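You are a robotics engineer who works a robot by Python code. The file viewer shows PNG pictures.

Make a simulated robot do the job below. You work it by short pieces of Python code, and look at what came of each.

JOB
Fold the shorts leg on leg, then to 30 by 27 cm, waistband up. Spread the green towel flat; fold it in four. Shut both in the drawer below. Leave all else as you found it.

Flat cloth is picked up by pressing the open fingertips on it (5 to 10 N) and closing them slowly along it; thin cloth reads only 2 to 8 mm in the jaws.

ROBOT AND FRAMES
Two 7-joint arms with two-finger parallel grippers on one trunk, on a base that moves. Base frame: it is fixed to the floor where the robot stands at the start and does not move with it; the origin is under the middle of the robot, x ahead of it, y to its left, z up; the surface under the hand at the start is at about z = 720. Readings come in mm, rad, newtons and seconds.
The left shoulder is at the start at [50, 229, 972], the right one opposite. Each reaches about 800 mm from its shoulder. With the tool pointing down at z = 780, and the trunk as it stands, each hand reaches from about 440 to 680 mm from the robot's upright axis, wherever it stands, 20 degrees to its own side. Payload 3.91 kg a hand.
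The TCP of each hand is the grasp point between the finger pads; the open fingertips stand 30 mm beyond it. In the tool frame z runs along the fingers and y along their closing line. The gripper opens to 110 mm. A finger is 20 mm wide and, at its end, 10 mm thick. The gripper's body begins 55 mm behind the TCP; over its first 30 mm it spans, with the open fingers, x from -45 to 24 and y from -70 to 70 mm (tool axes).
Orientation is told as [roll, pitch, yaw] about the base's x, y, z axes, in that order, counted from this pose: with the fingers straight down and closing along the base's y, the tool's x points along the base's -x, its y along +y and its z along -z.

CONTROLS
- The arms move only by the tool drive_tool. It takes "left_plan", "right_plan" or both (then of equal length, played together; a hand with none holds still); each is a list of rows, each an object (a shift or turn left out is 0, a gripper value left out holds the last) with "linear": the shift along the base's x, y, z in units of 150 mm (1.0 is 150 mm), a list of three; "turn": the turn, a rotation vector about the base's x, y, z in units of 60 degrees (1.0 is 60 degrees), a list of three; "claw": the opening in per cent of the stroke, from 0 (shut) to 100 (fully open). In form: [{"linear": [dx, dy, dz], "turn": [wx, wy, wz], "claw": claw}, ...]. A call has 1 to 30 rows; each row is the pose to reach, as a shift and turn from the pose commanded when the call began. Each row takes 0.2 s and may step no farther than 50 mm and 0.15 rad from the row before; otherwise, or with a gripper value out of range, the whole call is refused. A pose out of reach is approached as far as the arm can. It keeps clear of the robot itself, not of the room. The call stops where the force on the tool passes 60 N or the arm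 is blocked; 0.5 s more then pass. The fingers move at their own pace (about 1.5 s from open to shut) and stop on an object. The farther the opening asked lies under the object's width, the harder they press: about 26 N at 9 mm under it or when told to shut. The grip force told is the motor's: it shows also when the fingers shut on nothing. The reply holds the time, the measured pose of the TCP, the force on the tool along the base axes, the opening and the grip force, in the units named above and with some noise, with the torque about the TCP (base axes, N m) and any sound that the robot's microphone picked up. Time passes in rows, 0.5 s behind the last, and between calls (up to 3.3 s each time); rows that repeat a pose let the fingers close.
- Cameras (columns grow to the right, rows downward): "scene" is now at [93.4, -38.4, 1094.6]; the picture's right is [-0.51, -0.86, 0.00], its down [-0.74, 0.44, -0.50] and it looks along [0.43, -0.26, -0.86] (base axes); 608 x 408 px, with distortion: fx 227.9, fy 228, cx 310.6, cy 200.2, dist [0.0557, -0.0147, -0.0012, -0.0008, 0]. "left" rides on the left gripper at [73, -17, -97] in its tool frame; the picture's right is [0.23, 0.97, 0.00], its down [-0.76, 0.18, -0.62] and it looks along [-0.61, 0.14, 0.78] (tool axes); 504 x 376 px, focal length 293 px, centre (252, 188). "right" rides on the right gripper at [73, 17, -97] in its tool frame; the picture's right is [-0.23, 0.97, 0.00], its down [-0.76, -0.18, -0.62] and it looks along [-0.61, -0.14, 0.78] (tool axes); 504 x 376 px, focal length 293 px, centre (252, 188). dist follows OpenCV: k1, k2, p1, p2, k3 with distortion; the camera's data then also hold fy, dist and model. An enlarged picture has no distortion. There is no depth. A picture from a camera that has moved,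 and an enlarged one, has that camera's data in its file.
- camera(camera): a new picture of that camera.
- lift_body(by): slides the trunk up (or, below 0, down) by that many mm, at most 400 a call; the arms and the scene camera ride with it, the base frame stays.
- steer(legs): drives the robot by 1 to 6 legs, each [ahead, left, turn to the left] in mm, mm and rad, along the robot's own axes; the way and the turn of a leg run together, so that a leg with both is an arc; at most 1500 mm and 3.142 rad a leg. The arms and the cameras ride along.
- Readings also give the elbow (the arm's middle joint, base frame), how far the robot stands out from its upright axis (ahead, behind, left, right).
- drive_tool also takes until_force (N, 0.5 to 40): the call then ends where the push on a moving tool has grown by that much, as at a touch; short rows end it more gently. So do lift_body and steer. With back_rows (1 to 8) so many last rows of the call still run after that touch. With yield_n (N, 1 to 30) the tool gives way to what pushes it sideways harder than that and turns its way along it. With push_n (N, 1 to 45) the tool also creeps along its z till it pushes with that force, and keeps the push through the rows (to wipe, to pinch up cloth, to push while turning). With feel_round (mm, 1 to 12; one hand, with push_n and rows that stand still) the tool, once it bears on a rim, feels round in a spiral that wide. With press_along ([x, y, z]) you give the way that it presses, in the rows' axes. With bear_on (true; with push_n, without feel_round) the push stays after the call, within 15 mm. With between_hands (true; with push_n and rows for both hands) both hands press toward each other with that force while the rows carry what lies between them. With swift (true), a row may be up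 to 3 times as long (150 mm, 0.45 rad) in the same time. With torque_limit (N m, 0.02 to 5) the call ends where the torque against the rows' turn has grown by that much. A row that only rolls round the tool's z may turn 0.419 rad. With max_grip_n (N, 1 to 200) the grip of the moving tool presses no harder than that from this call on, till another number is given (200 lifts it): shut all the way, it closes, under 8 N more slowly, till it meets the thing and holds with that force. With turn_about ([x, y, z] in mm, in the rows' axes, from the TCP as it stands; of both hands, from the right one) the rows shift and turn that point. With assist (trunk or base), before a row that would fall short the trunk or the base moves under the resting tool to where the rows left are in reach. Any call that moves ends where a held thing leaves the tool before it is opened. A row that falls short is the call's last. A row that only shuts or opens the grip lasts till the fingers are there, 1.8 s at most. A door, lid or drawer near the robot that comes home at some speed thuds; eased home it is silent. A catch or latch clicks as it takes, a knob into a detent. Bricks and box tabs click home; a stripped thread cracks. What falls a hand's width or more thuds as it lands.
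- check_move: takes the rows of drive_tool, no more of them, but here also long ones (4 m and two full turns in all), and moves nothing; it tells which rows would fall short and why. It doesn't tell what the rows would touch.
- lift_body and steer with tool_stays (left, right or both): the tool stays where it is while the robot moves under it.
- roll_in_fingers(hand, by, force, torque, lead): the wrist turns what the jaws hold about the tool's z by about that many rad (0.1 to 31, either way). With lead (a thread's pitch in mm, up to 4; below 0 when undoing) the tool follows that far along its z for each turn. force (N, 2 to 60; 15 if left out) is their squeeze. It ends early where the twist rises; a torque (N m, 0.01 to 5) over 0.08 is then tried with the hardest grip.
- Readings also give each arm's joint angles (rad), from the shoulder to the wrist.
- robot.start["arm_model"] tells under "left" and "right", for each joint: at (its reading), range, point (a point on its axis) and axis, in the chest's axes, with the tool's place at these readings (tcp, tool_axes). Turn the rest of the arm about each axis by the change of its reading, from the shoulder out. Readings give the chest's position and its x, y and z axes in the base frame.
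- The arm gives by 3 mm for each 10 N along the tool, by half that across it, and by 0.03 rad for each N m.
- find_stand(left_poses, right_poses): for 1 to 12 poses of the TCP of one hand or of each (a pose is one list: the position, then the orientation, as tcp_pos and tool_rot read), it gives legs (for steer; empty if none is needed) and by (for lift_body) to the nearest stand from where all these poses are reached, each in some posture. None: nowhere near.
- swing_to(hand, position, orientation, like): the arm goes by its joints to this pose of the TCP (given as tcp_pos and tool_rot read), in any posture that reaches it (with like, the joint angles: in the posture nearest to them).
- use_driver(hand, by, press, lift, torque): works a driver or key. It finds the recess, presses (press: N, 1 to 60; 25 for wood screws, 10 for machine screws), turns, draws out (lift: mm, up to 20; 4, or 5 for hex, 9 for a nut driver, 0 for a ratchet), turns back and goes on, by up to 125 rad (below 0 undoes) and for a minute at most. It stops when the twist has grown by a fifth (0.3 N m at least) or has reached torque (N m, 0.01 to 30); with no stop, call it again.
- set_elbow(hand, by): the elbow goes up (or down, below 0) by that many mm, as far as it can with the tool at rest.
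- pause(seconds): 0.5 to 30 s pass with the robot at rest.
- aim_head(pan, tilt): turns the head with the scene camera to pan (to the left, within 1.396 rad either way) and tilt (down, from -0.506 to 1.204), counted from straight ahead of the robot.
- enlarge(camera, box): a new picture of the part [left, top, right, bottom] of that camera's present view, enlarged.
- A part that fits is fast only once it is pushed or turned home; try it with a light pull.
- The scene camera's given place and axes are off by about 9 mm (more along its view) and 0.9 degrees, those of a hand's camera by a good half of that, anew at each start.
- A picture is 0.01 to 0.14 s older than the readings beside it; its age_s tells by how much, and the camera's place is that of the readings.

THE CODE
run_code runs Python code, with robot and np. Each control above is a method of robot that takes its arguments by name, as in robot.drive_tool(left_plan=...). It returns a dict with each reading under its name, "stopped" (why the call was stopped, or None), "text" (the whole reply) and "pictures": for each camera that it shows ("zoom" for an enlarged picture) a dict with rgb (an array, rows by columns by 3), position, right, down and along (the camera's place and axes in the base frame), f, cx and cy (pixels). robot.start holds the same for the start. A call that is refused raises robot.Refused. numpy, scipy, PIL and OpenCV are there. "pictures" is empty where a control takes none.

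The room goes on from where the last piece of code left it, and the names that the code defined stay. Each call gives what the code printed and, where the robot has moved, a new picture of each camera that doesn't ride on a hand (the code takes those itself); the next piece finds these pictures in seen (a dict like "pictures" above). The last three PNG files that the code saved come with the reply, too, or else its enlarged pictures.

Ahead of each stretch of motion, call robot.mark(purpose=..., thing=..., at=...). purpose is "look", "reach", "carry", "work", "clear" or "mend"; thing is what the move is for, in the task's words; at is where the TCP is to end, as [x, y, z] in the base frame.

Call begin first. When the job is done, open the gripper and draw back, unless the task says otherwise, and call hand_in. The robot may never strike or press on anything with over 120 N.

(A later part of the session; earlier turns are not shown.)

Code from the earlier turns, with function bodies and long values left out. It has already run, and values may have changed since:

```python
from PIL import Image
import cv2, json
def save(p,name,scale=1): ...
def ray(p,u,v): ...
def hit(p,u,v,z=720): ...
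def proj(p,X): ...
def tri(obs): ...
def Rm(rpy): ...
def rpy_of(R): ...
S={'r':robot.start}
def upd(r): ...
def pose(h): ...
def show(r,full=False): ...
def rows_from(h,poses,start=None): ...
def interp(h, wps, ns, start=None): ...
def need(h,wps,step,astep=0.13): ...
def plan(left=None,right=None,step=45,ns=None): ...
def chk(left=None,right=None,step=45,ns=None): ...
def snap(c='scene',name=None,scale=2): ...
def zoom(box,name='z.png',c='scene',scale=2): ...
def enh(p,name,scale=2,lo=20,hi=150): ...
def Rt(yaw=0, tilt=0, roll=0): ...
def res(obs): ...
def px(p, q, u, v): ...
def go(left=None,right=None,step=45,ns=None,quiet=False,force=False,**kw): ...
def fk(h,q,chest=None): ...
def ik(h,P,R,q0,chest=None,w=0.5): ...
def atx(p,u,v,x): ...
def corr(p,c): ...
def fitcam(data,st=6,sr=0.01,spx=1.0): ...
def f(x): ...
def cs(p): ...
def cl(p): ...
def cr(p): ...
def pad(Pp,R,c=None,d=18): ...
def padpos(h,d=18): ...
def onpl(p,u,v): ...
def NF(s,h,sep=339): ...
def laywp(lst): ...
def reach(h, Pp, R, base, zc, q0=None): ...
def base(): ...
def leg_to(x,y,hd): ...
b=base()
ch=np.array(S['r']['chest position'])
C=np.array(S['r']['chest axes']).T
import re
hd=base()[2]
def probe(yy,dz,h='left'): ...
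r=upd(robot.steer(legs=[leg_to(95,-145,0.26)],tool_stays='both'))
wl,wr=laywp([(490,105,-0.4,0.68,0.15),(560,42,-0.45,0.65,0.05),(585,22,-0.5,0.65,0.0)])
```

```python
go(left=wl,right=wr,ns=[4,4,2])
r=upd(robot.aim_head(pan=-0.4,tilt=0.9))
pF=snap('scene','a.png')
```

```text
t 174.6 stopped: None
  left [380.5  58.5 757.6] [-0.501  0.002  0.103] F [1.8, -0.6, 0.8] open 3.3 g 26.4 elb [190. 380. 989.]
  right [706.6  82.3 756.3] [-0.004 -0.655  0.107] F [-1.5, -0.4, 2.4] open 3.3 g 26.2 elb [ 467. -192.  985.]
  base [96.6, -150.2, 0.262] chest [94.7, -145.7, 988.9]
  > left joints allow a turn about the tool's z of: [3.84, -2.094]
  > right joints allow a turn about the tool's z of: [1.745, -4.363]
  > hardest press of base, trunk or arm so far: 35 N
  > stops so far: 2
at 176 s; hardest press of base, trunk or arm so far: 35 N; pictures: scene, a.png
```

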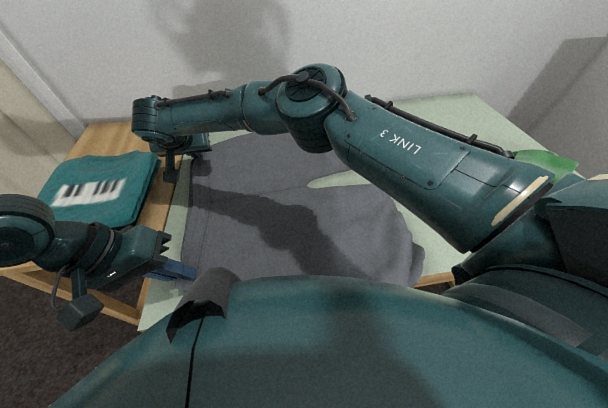

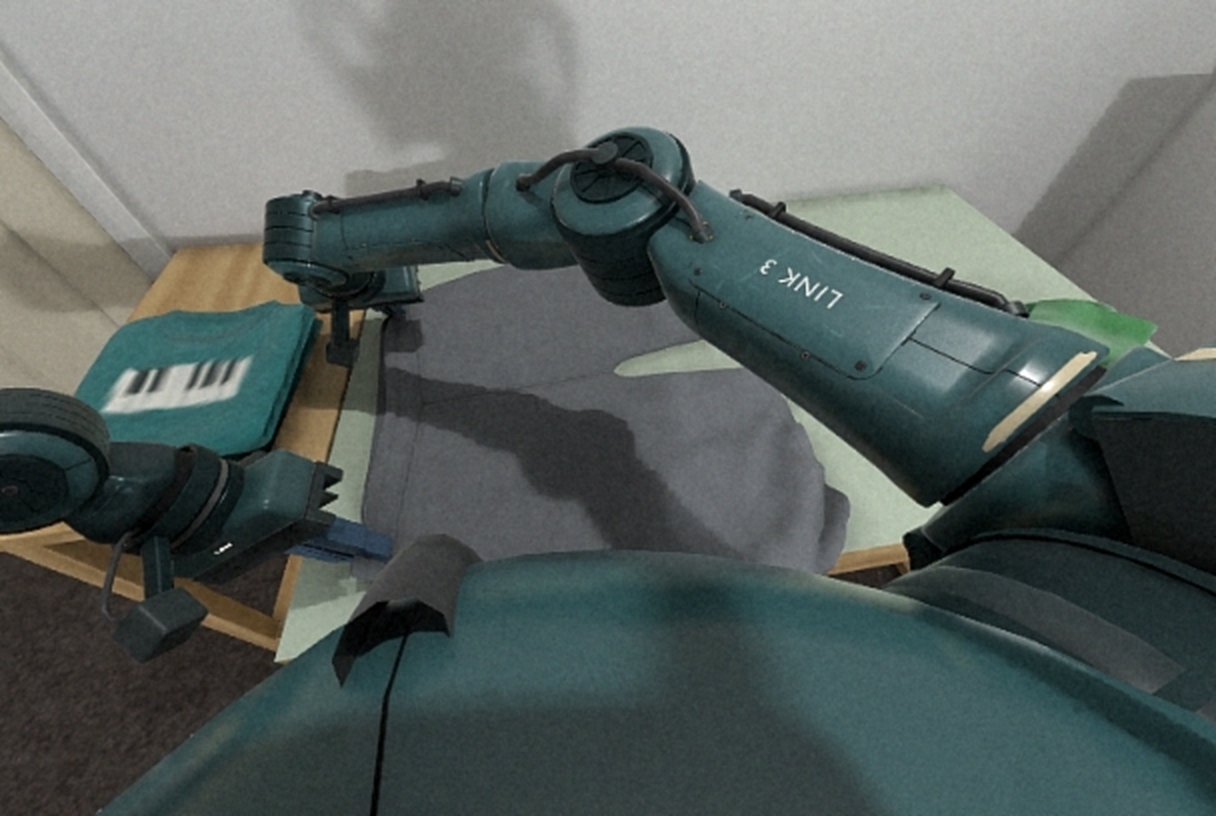

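```python
robot.mark(purpose="clear",thing="shorts",at=[400,-470,900])
P,R=pose('right')
wr=[(P+[0,2,1],R,25),(P+[0,22,6],R,25),(P+[-10,25,60],R,25),([600,-130,880],Rt(0.1,0.5),40),([400,-470,900],Rt(0.0,0.0),40)]
go(right=wr,ns=[2,2,2,6,9])
pF=snap('scene','a.png'); r9=snap('right'); enh(r9,'b.png',2.4,3,160)
```

```text
t 180.8 stopped: None
  left [380.6  58.1 757.6] [-0.499  0.004  0.103] F [0.5, -0.3, 0.9] open 3.3 g 26.8 elb [192. 380. 993.]
  right [ 400.7 -469.8  899.4] [0.002 0.005 0.005] F [0.0, -0.5, -0.3] open 44.1 g 0.1 elb [ 213. -663.  957.]
  base [96.6, -150.2, 0.264] chest [94.9, -145.8, 989.1]
  > right joints allow a turn about the tool's z of: [2.094, -3.84]
  > hardest press of base, trunk or arm so far: 35 N
  > stops so far: 2
at 181 s; hardest press of base, trunk or arm so far: 35 N; pictures: scene, a.png, b.png
```

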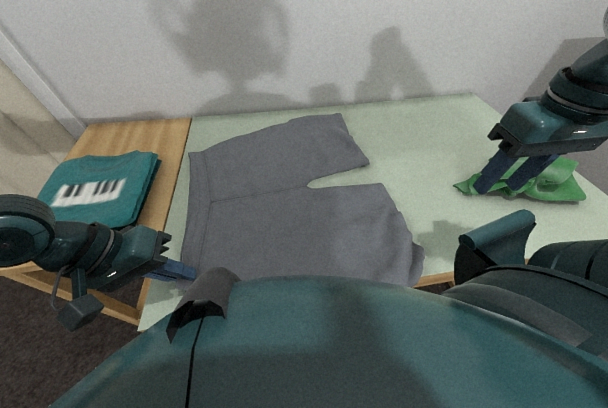

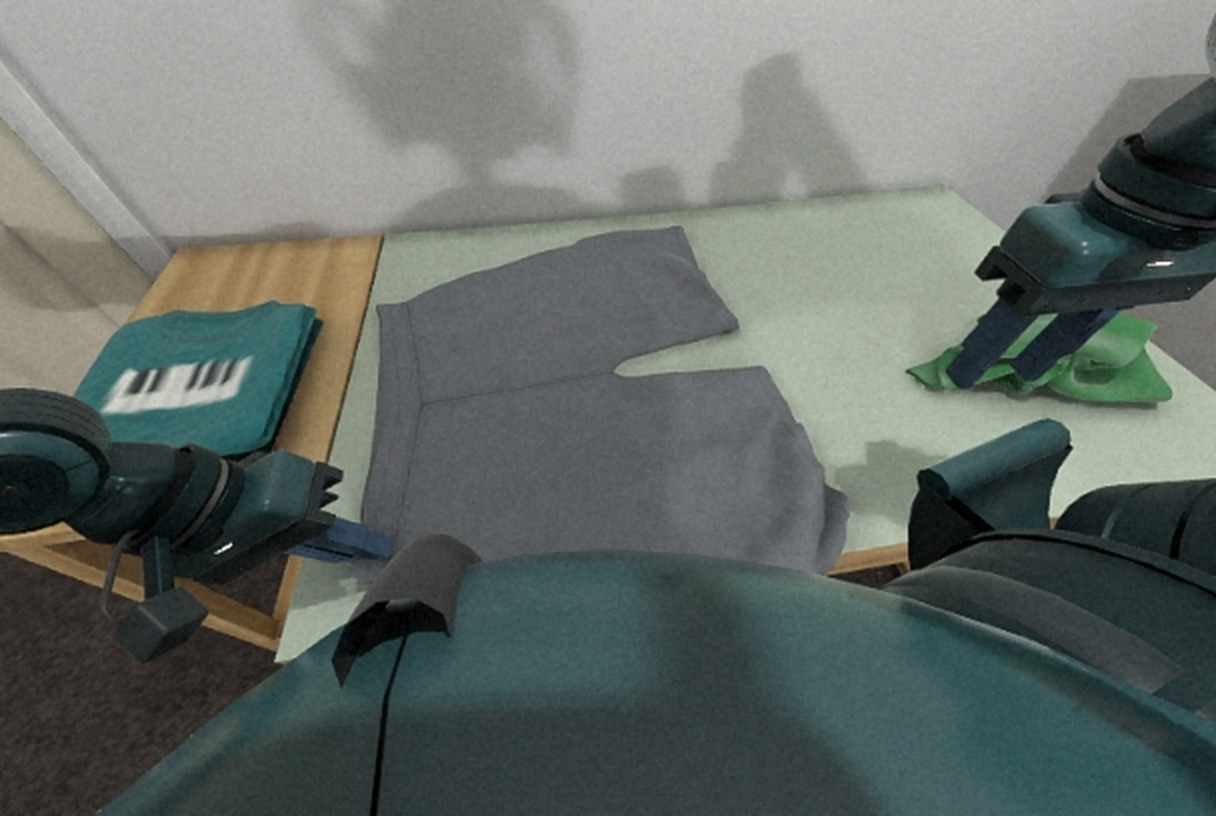

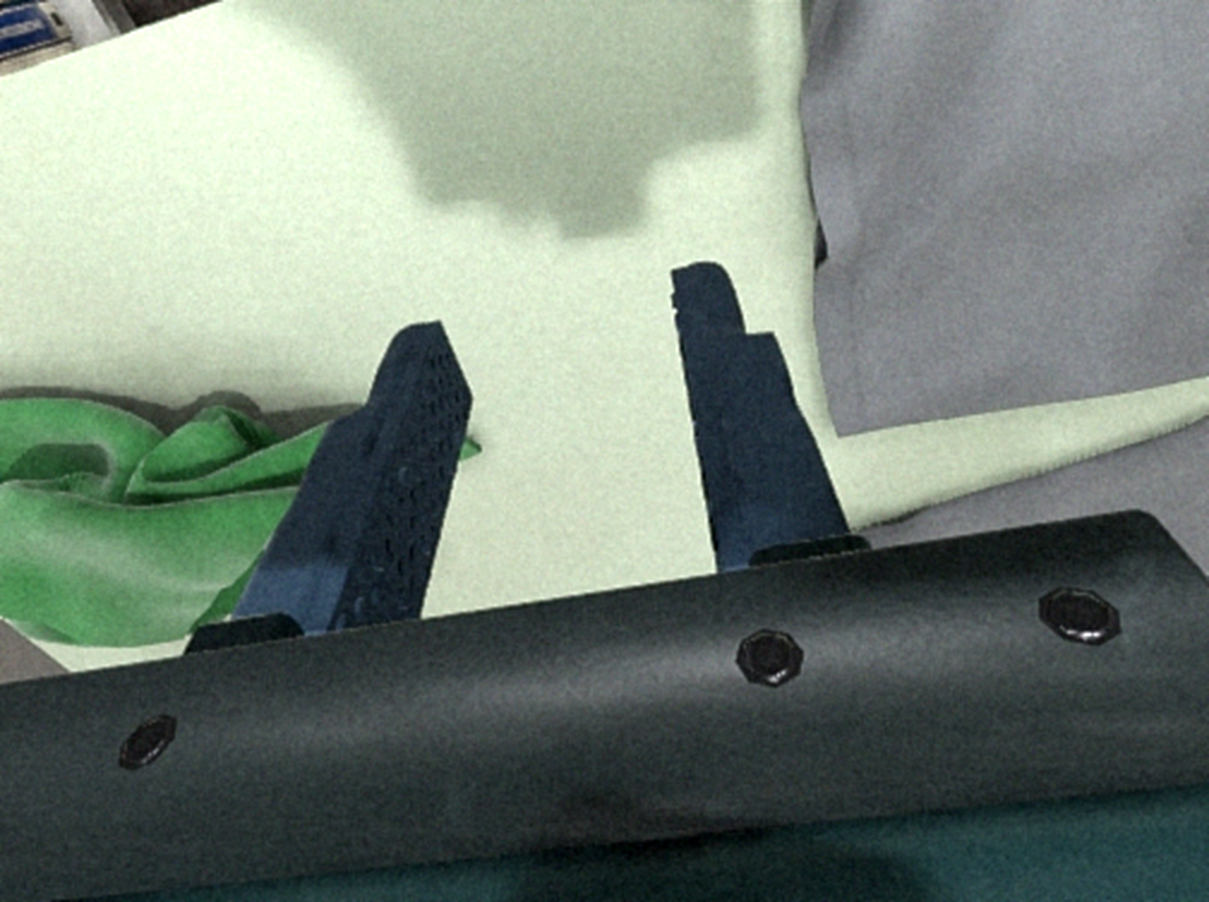

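```python
def topdown(p,name='td.png',x0=250,x1=980,y0=200,y1=-620,z=724,sc=1.4,lo=15,hi=170,marks=()):
    W=int((y0-y1)*sc);H=int((x1-x0)*sc)
    uu_,vv_=np.meshgrid(np.arange(W),np.arange(H))
    X=np.stack([x1-vv_/sc,y0-uu_/sc,np.full(uu_.shape,float(z))],-1).reshape(-1,3)
    q=proj(p,X).reshape(H,W,2).astype(np.float32)-0.5
    front=((X-p['position'])@np.array(p['along'])>1).reshape(H,W); q[~front]=-10
    im=cv2.remap(p['rgb'].astype(np.uint8),q[...,0],q[...,1],cv2.INTER_CUBIC)
    im=(np.clip((im.astype(float)-lo)/(hi-lo),0,1)*255).astype(np.uint8).copy()
    ov=im.copy()
    for x in range(int(np.ceil(x0/50)*50),int(x1)+1,50):
        v=int((x1-x)*sc); cv2.line(ov,(0,v),(W,v),(255,255,0),1)
    for y in range(int(np.ceil(y1/50)*50),int(y0)+1,50):
        u=int((y0-y)*sc); cv2.line(ov,(u,0),(u,H),(255,255,0),1)
    im=cv2.addWeighted(ov,0.25,im,0.75,0)
    for x in range(int(np.ceil(x0/50)*50),int(x1)+1,50): cv2.putText(im,str(x),(2,int((x1-x)*sc)+4),0,0.45,(255,0,0),1)
    for y in range(int(np.ceil(y1/50)*50),int(y0)+1,50): cv2.putText(im,str(y),(int((y0-y)*sc)-16,14),0,0.45,(255,0,0),1)
    for m in marks: cv2.circle(im,(int((y0-m[1])*sc),int((x1-m[0])*sc)),4,(255,0,0),1)
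    Image.fromarray(im).save(name)
zz=zoom([150,90,450,300],None); topdown(cs(zz),'a.png')
z3=zoom([360,195,460,295],None); enh(z3,'b.png',2,15,130)
pc=cs(pF)
for nme,(u_,v_) in dict(W1=(378,305),Wc=(377,410),H1=(682,227),in1=(738,327),in2=(764,367),crotch=(615,372),seam=(422,404)).items(): print(nme,hit(pc,u_/2,v_/2,725).round())
print(hit(cr(r9),838/2.4,436/2.4,725))
```

```text
W1 [738. 118. 725.]
Wc [548.  84. 725.]
H1 [ 890. -344.  725.]
in1 [ 635. -366.  725.]
in2 [ 559. -376.  725.]
crotch [ 574. -190.  725.]
seam [551.  36. 725.]
[ 558.86937472 -382.49550597  725.        ]
at 181 s; hardest press of base, trunk or arm so far: 35 N; pictures: a.png, b.png
```

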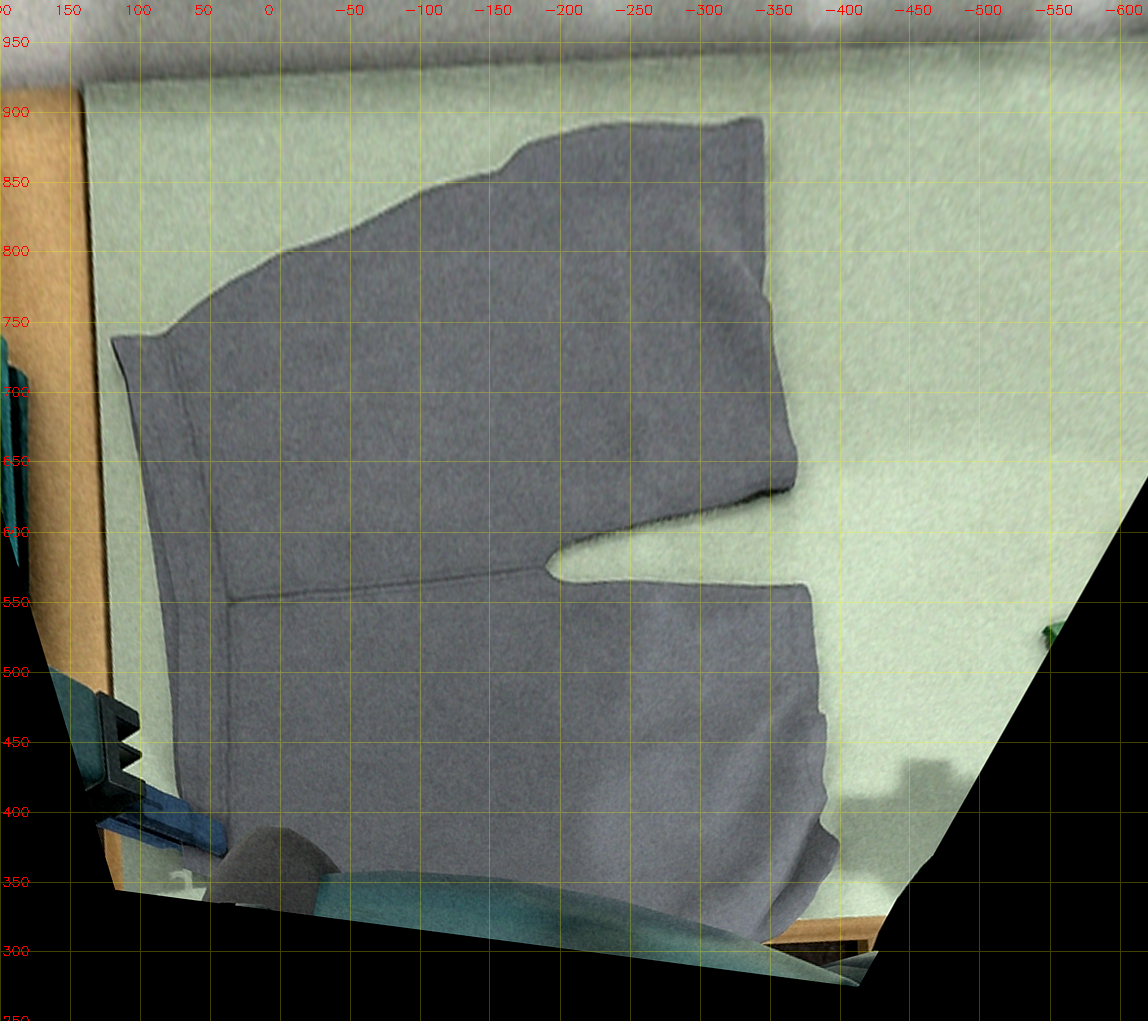

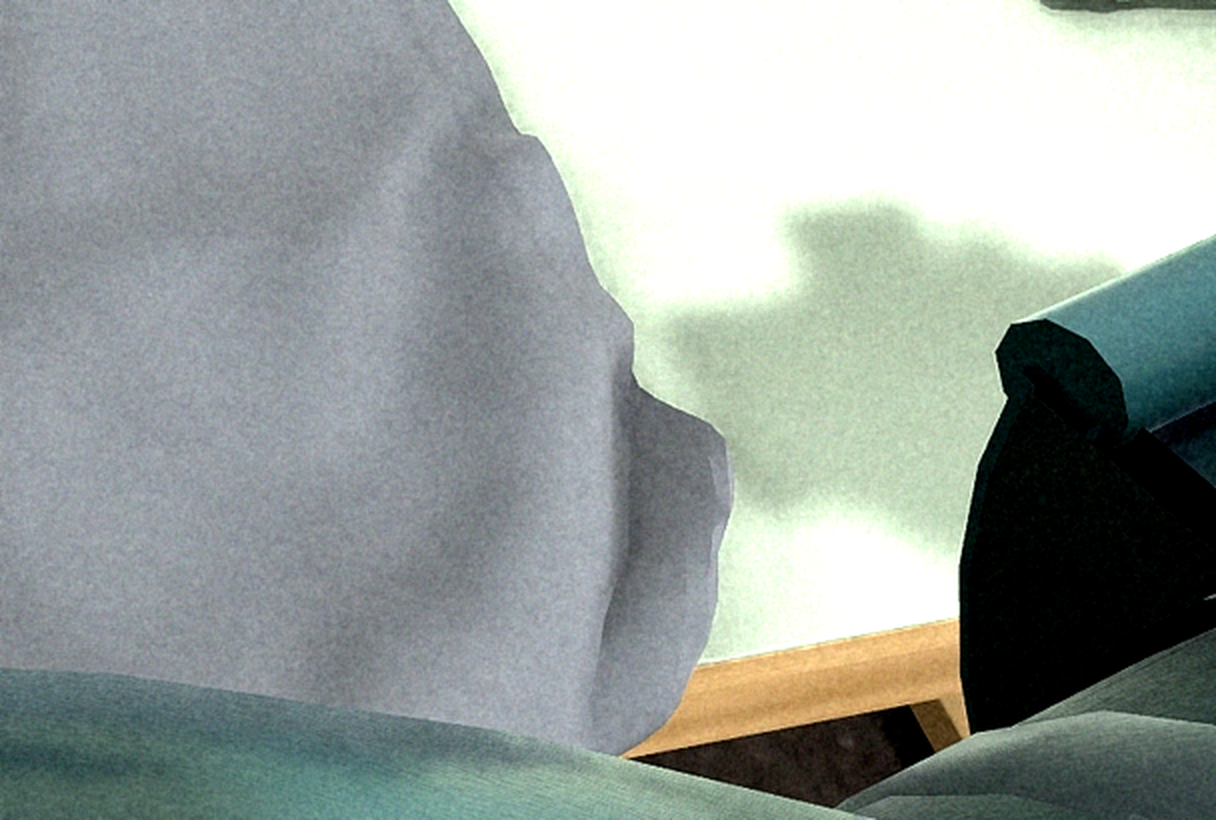

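```python
robot.mark(purpose="reach",thing="shorts hem corner",at=[425,-470,785])
go(right=[([425,-470,785],Rt(1.35,0.65),40)])
r9=snap('right'); enh(r9,'a.png',2.4,3,160)
rz=zoom([100,20,400,245],None,'right'); enh(rz,'b.png',2.4,3,140)
```

```text
t 183.7 stopped: None
  left [380.4  58.2 757.8] [-0.499  0.004  0.101] F [0.7, -0.5, 0.7] open 3.3 g 25.6 elb [191. 380. 992.]
  right [ 424.8 -469.3  784.6] [ 0.002 -0.653  1.347] F [-0.7, 1.0, -0.4] open 44.1 g 0.0 elb [ 107. -634.  894.]
  base [96.6, -150.2, 0.264] chest [94.7, -145.8, 988.4]
  > right joints allow a turn about the tool's z of: [4.887, -1.92]
  > hardest press of base, trunk or arm so far: 35 N
  > stops so far: 2
at 184 s; hardest press of base, trunk or arm so far: 35 N; pictures: scene, a.png, b.png
```

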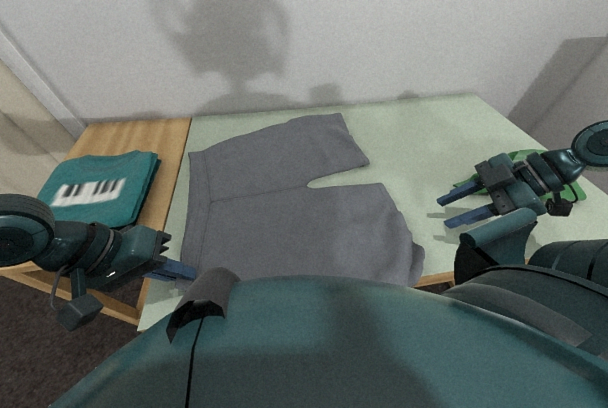

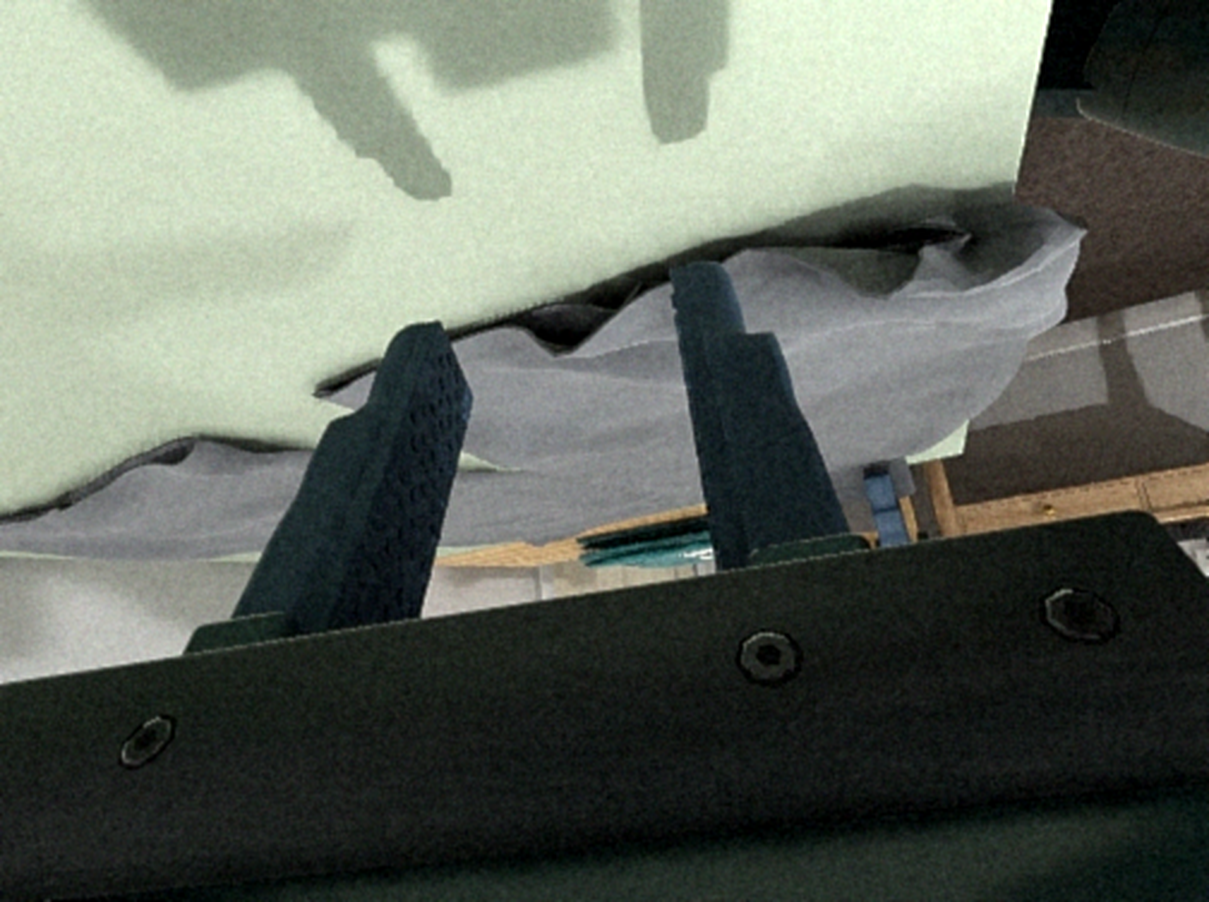

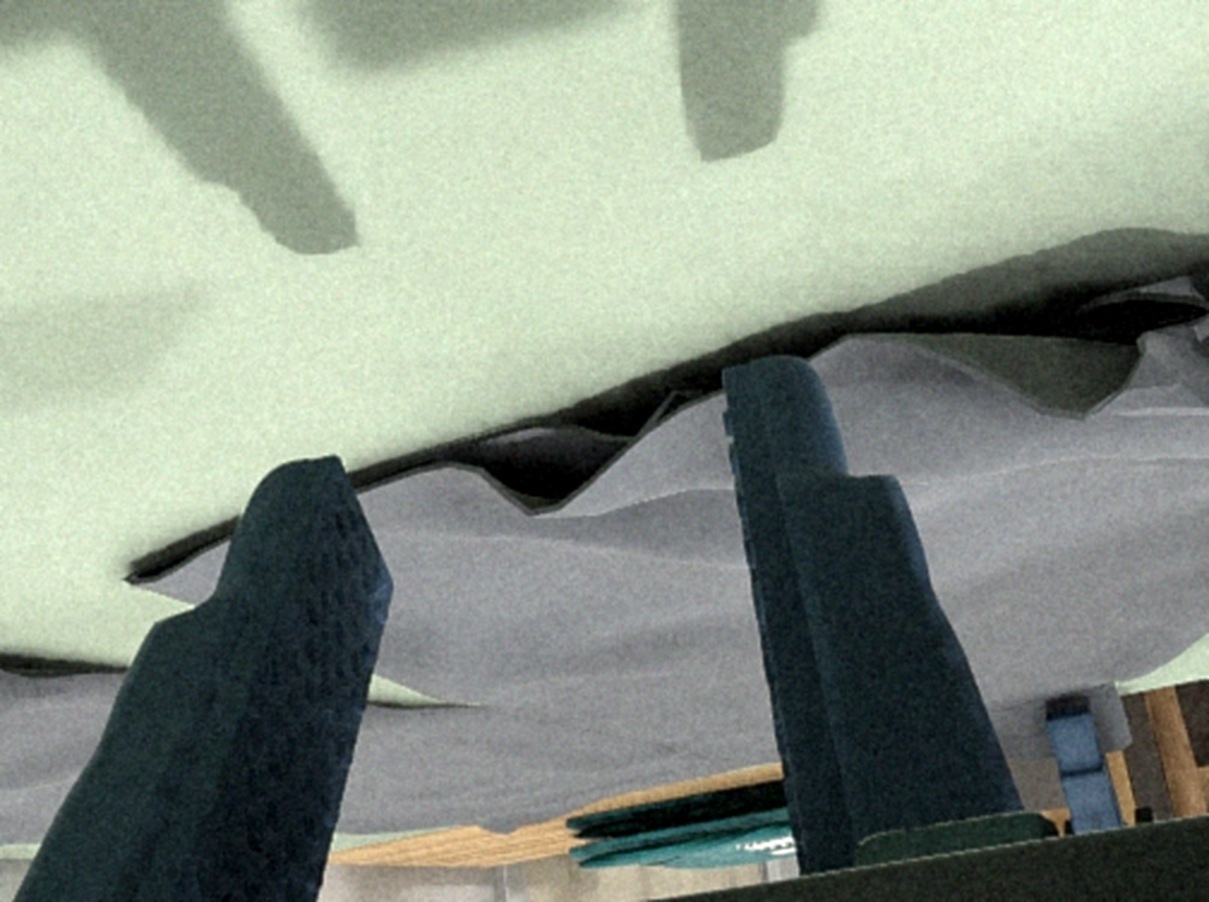

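```python
rz=zoom([300,55,470,165],None,'right'); enh(rz,'a.png',2.4,3,130)
rz2=zoom([190,85,310,175],None,'right'); enh(rz2,'b.png',2.4,3,110)
```

```text
at 184 s; hardest press of base, trunk or arm so far: 35 N; pictures: a.png, b.png
```

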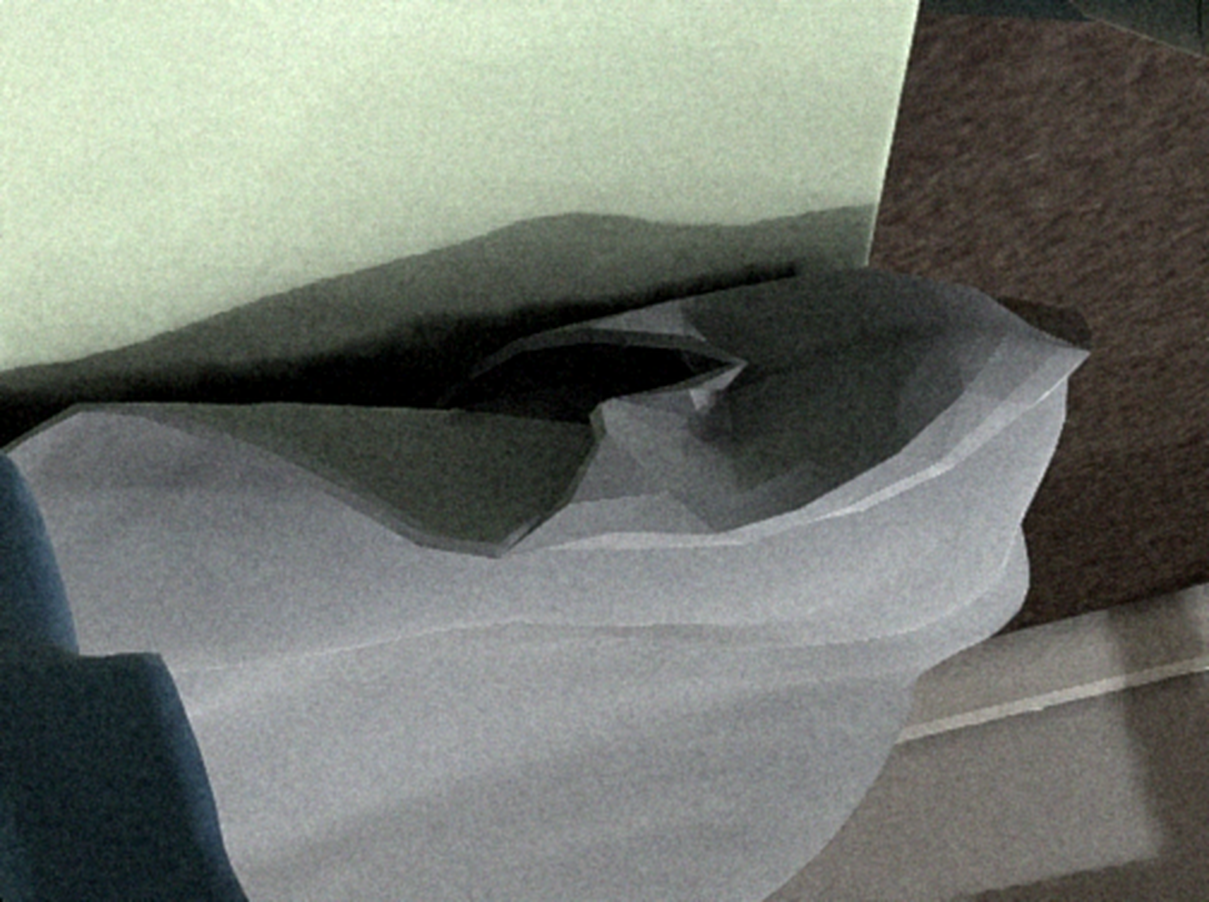

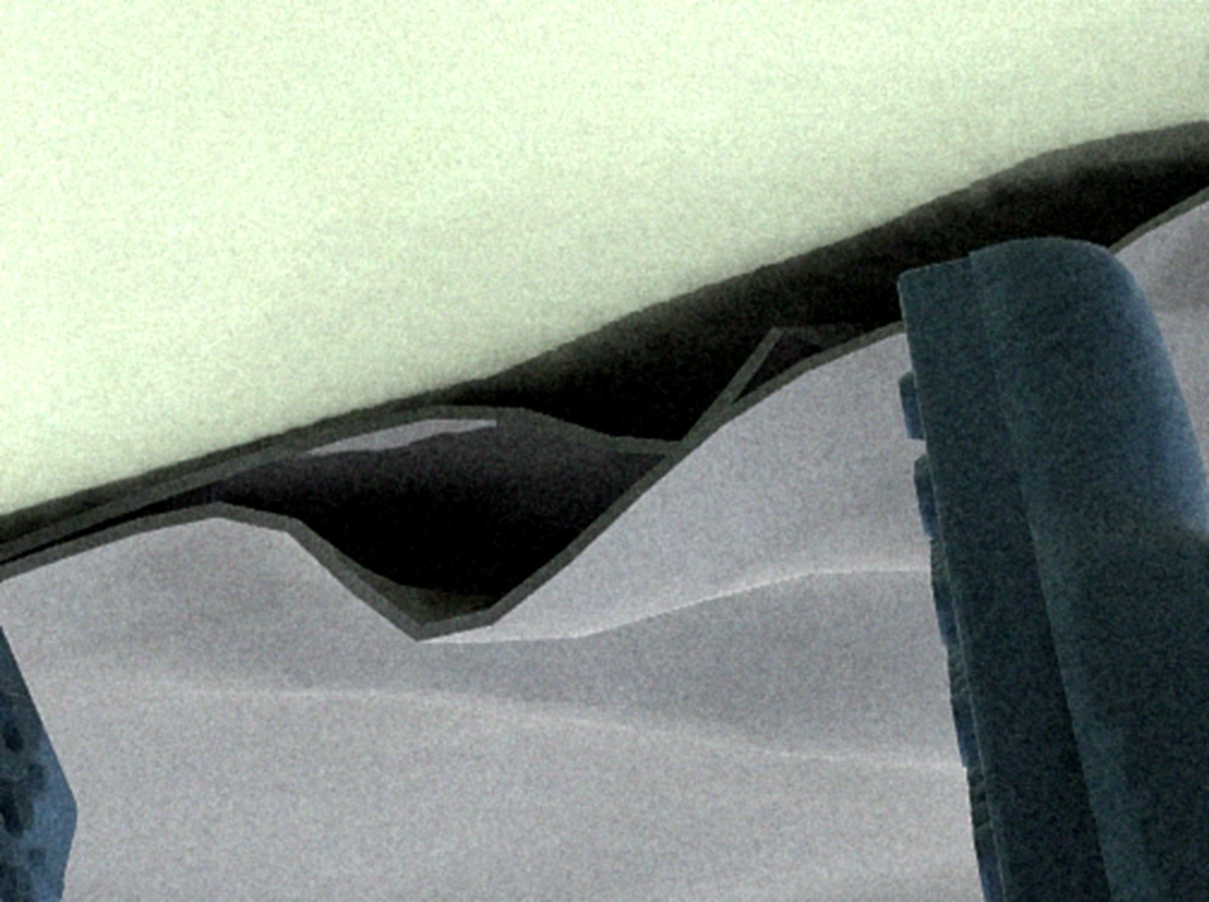

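```python
rzc=cr(rz)
print('peak',res([(rzc,500/2.4,556/2.4),(cs(z3),722/2,436/2)]))
print('dip',res([(rzc,80/2.4,405/2.4),(cs(z3),640/2,385/2)]))
for z in (724,730,736,742):
    print(z,[hit(rzc,u/2.4,v/2.4,z).round() for u,v in [(745,362),(600,410),(690,300),(1085,352),(470,385),(870,265)]])
print('edge',hit(rzc,870/2.4,265/2.4,719.3),hit(rzc,915/2.4,2/2.4,719.3))
print(proj(cs(z3),[hit(rzc,745/2.4,362/2.4,z) for z in (724,730,736,742)])*2)
```

```text
peak (array([ 367.3, -385.9,  746.5]), [array([-0.2,  0.1]), array([0. , 0.1])])
dip (array([ 397.2, -387.9,  720.5]), [array([ 6.9, -5.9]), array([-1.3, -3.7])])
724 [array([ 340., -359.,  724.]), array([ 353., -358.,  724.]), array([ 346., -376.,  724.]), array([ 308., -338.,  724.]), array([ 365., -373.,  724.]), array([ 331., -372.,  724.])]
730 [array([ 343., -373.,  730.]), array([ 355., -372.,  730.]), array([ 348., -389.,  730.]), array([ 312., -353.,  730.]), array([ 366., -385.,  730.]), array([ 334., -385.,  730.])]
736 [array([ 345., -387.,  736.]), array([ 357., -386.,  736.]), array([ 350., -401.,  736.]), array([ 317., -368.,  736.]), array([ 367., -398.,  736.]), array([ 337., -397.,  736.])]
742 [array([ 348., -400.,  742.]), array([ 358., -399.,  742.]), array([ 353., -414.,  742.]), array([ 322., -383.,  742.]), array([ 368., -411.,  742.]), array([ 341., -410.,  742.])]
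edge [ 328.81777662 -361.80431878  719.3       ] [ 330.97138088 -403.59828992  719.3       ]
[[626.55170694 600.2500733 ]
 [687.64794921 571.93345992]
 [749.26112531 543.37726037]
 [811.39782375 514.57842102]]
at 184 s; hardest press of base, trunk or arm so far: 35 N; pictures: none, as the robot has not moved
```

```python
robot.mark(purpose="reach",thing="shorts hem corner",at=[343,-385,752])
r=upd(robot.steer(legs=[leg_to(25,-140,0.0)],tool_stays='both')); show(r)
assert r['stopped'] is None
go(right=[([345,-420,765],Rt(1.55,0.65),28)],ns=[4])
r10=snap('right'); enh(r10,'a.png',2.4,3,140)
print(proj(cr(r10),[hit(rzc,745/2.4,362/2.4,z) for z in (724,730,736,742)])*2.4)
rz3=zoom([150,60,350,210],None,'right'); enh(rz3,'b.png',2.4,3,130)
```

```text
t 186.6 stopped: None
  left [380.4  57.5 758. ] [-0.501  0.004  0.092] F [0.3, 0.0, 0.9] open 3.3 g 26.5 elb [201. 387. 990.]
  right [ 423.8 -471.3  785.3] [ 0.007 -0.653  1.34 ] F [-0.2, 1.0, -0.5] open 44.1 g 0.0 elb [ 116. -663.  999.]
  base [24.8, -130.3, -0.004] chest [24.9, -126.4, 988.7]
  > hardest press of base, trunk or arm so far: 35 N
  > stops so far: 2
t 187.9 stopped: None
  left [380.8  57.1 759. ] [-0.501  0.004  0.092] F [0.2, 0.0, 0.2] open 3.3 g 25.6 elb [201. 387. 990.]
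  right [ 344.8 -420.3  764.9] [ 0.002 -0.652  1.545] F [-0.1, 1.0, -0.3] open 31.2 g 0.1 elb [  78. -666.  977.]
  base [24.7, -130.3, -0.004] chest [24.8, -126.4, 988.7]
  > right joints allow a turn about the tool's z of: [4.189, -1.745]
  > hardest press of base, trunk or arm so far: 35 N
  > stops so far: 2
[[619.34784236 330.6146495 ]
 [602.4317349  334.56267546]
 [582.42891912 339.23110383]
 [558.4097208  344.83690994]]
at 188 s; hardest press of base, trunk or arm so far: 35 N; pictures: scene, a.png, b.png
```

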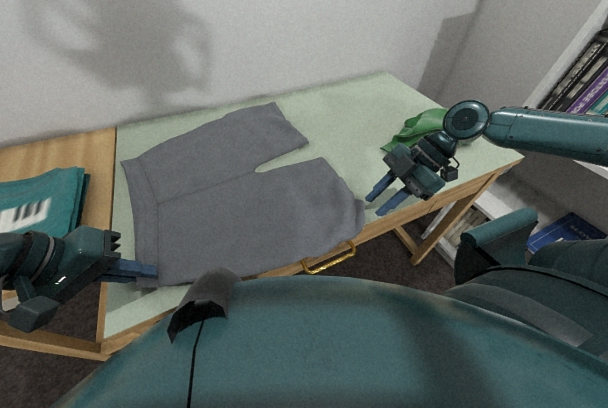

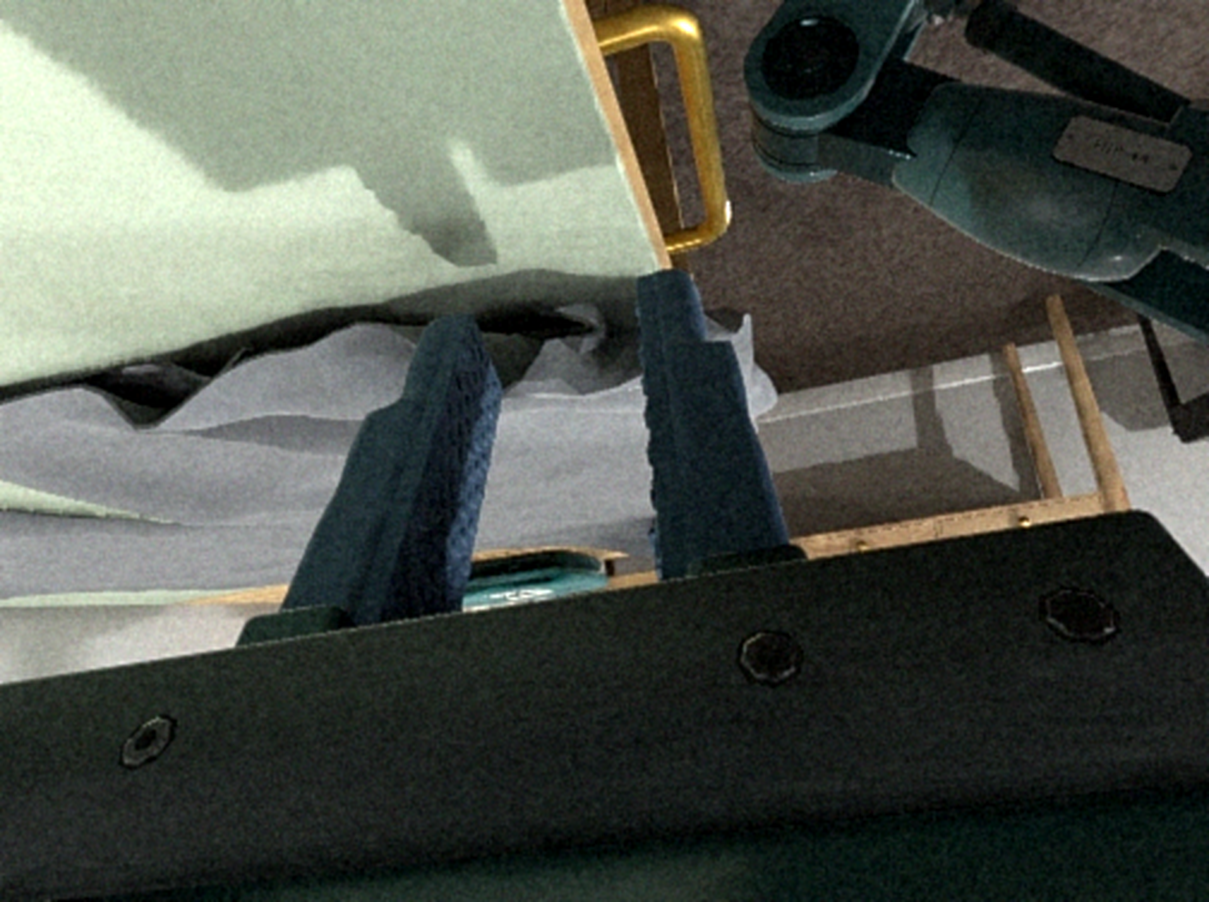

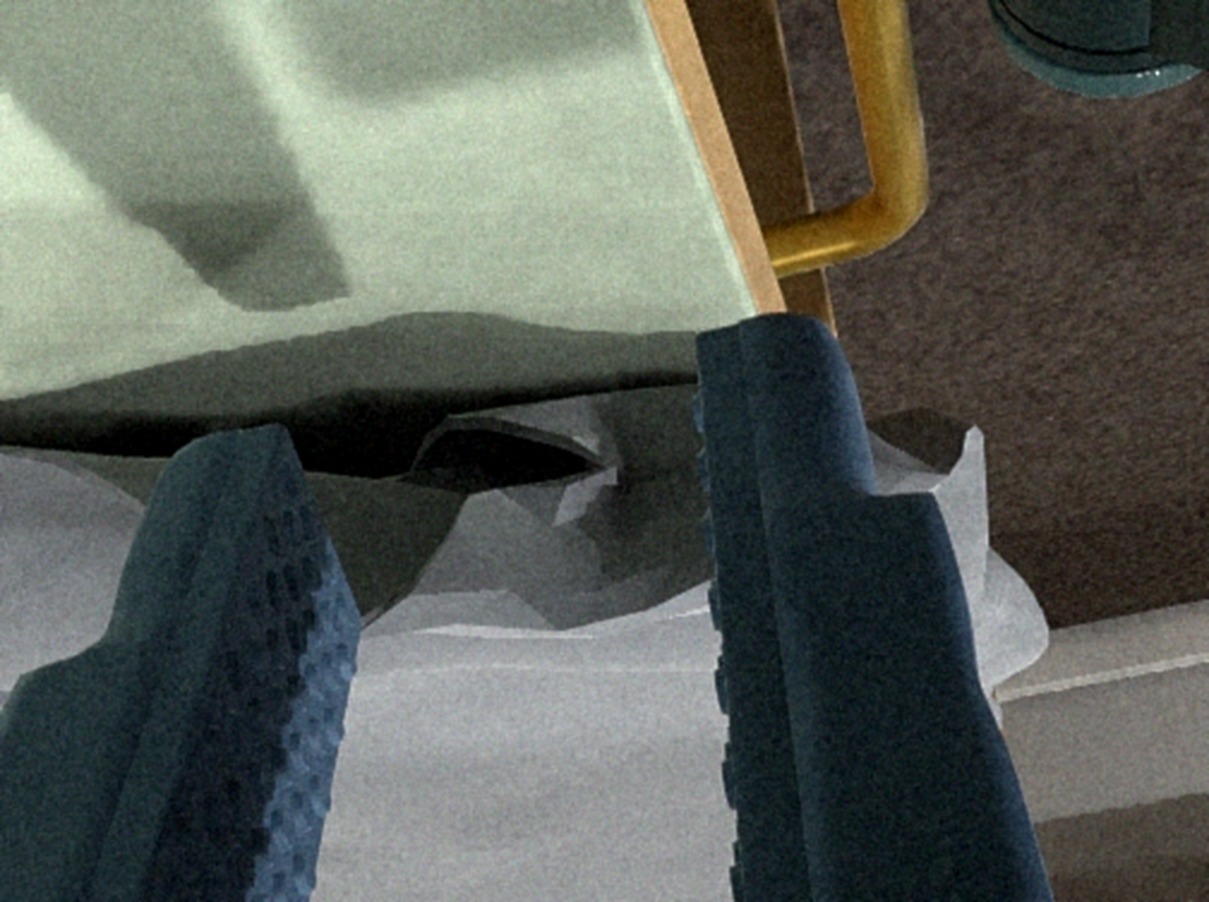

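```python
go(right=[([346,-395,753],None,26),([346,-377,751],None,26)],ns=[2,3])
r11=snap('right'); enh(r11,'a.png',2.4,3,140)
go(right=[(None,None,0)],ns=[1])
rz3=zoom([150,60,350,210],None,'right'); enh(rz3,'b.png',2.4,3,130)
```

```text
t 189.4 stopped: None
  left [380.9  57.1 758.9] [-0.501  0.004  0.092] F [0.2, -0.2, 0.3] open 3.3 g 26.1 elb [201. 387. 987.]
  right [ 346.  -376.8  751.4] [ 0.    -0.652  1.546] F [-0.2, 1.0, -0.4] open 28.2 g 0.1 elb [ 112. -664.  988.]
  base [24.7, -130.3, -0.004] chest [25.0, -126.5, 984.8]
  > right joints allow a turn about the tool's z of: [4.014, -1.745]
  > hardest press of base, trunk or arm so far: 35 N
  > stops so far: 2
t 190.5 stopped: None
  left [380.8  57.1 758.6] [-0.501  0.004  0.092] F [0.4, 0.0, 0.4] open 3.3 g 26.0 elb [201. 387. 987.]
  right [ 345.9 -376.9  751.4] [ 0.    -0.652  1.546] F [-0.3, 1.1, -0.3] open 1.8 g 25.8 elb [ 111. -664.  988.]
  base [24.7, -130.3, -0.004] chest [25.0, -126.5, 984.8]
  > right joints allow a turn about the tool's z of: [4.014, -1.745]
  > hardest press of base, trunk or arm so far: 35 N
  > stops so far: 2
at 191 s; hardest press of base, trunk or arm so far: 35 N; pictures: scene, a.png, b.png
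```

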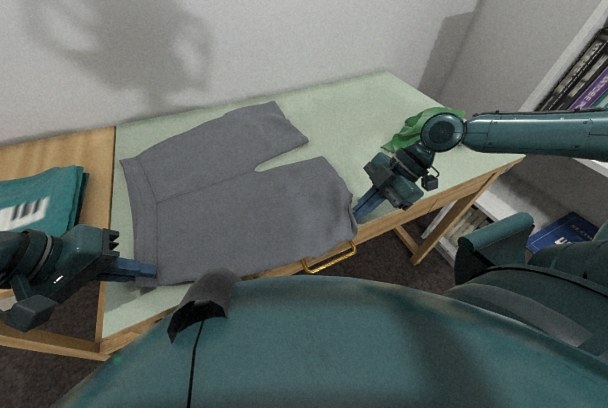

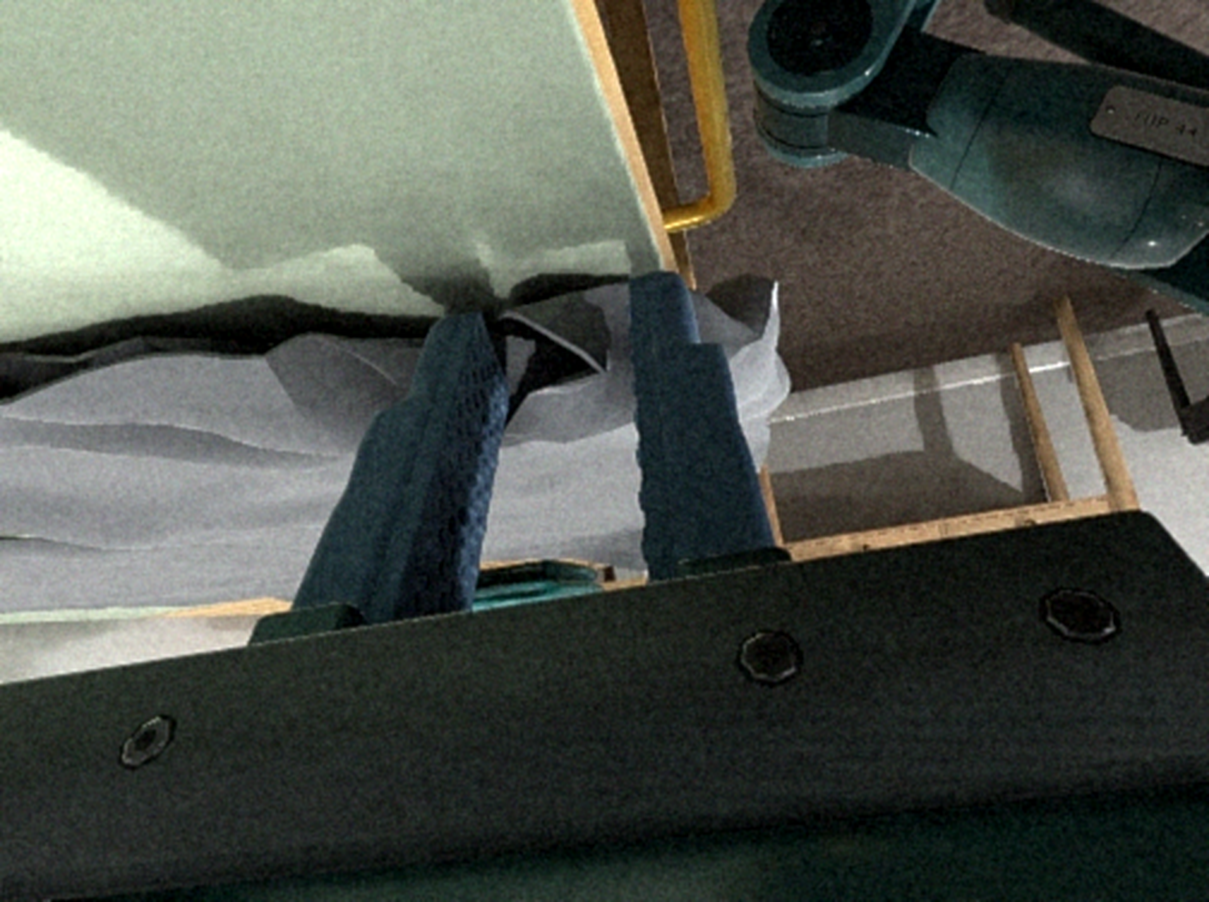

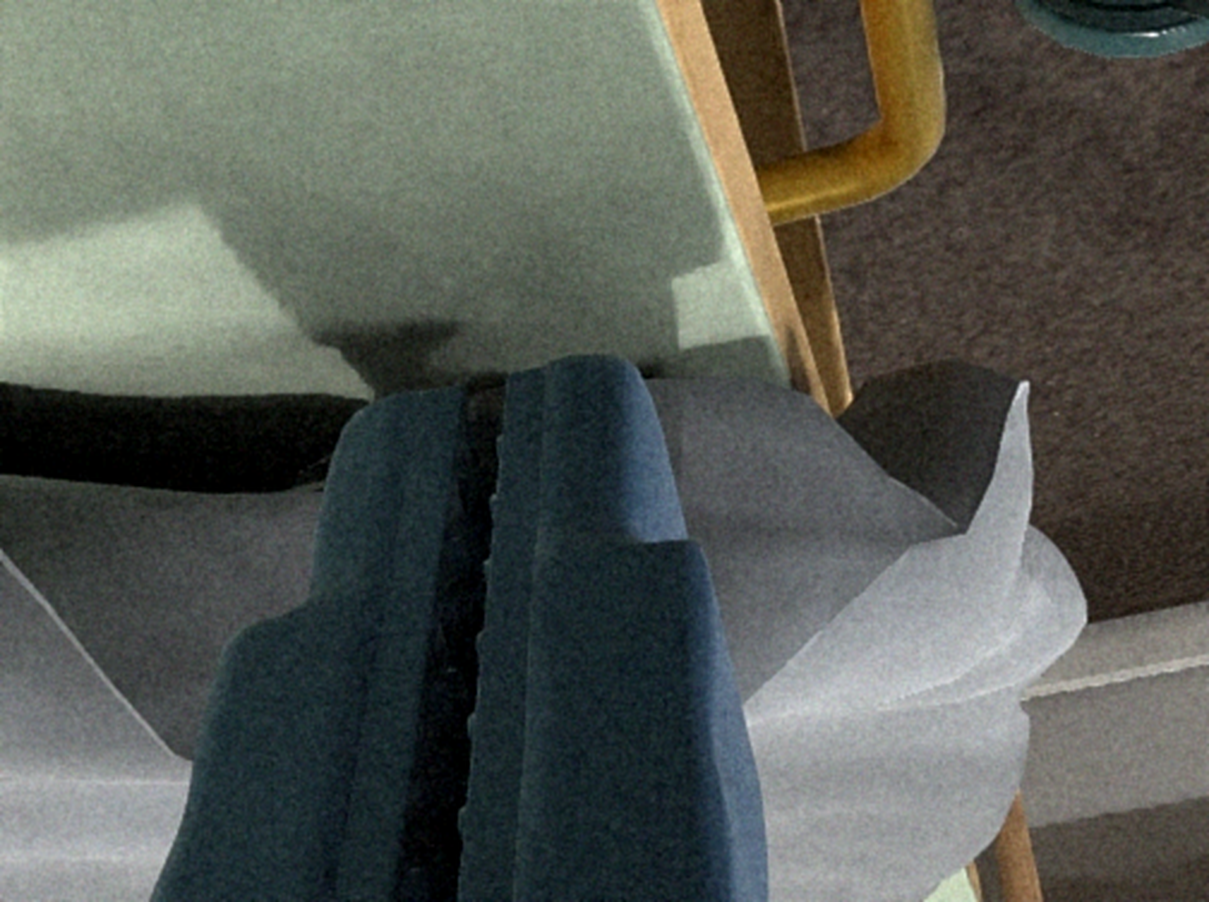

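```python
robot.mark(purpose="work",thing="shorts hem corner",at=[305,-400,780])
go(right=[([325,-392,762],None,0),([305,-400,780],None,0)],ns=[3,3])
r11=snap('right'); enh(r11,'a.png',2.4,3,140)
z3=zoom([270,150,420,290],None); enh(z3,'b.png',2,15,130)
```

```text
t 192.1 stopped: None
  left [380.9  57.2 758.5] [-0.501  0.005  0.092] F [0.4, -0.1, 0.3] open 3.3 g 25.9 elb [201. 387. 987.]
  right [ 305.2 -399.5  779.4] [ 0.002 -0.646  1.553] F [-0.2, 1.1, -0.6] open 1.8 g 26.1 elb [  45. -664.  964.]
  base [24.7, -130.3, -0.004] chest [25.0, -126.7, 985.4]
  > right joints allow a turn about the tool's z of: [4.014, -1.92]
  > hardest press of base, trunk or arm so far: 35 N
  > stops so far: 2
at 192 s; hardest press of base, trunk or arm so far: 35 N; pictures: scene, a.png, b.png
```

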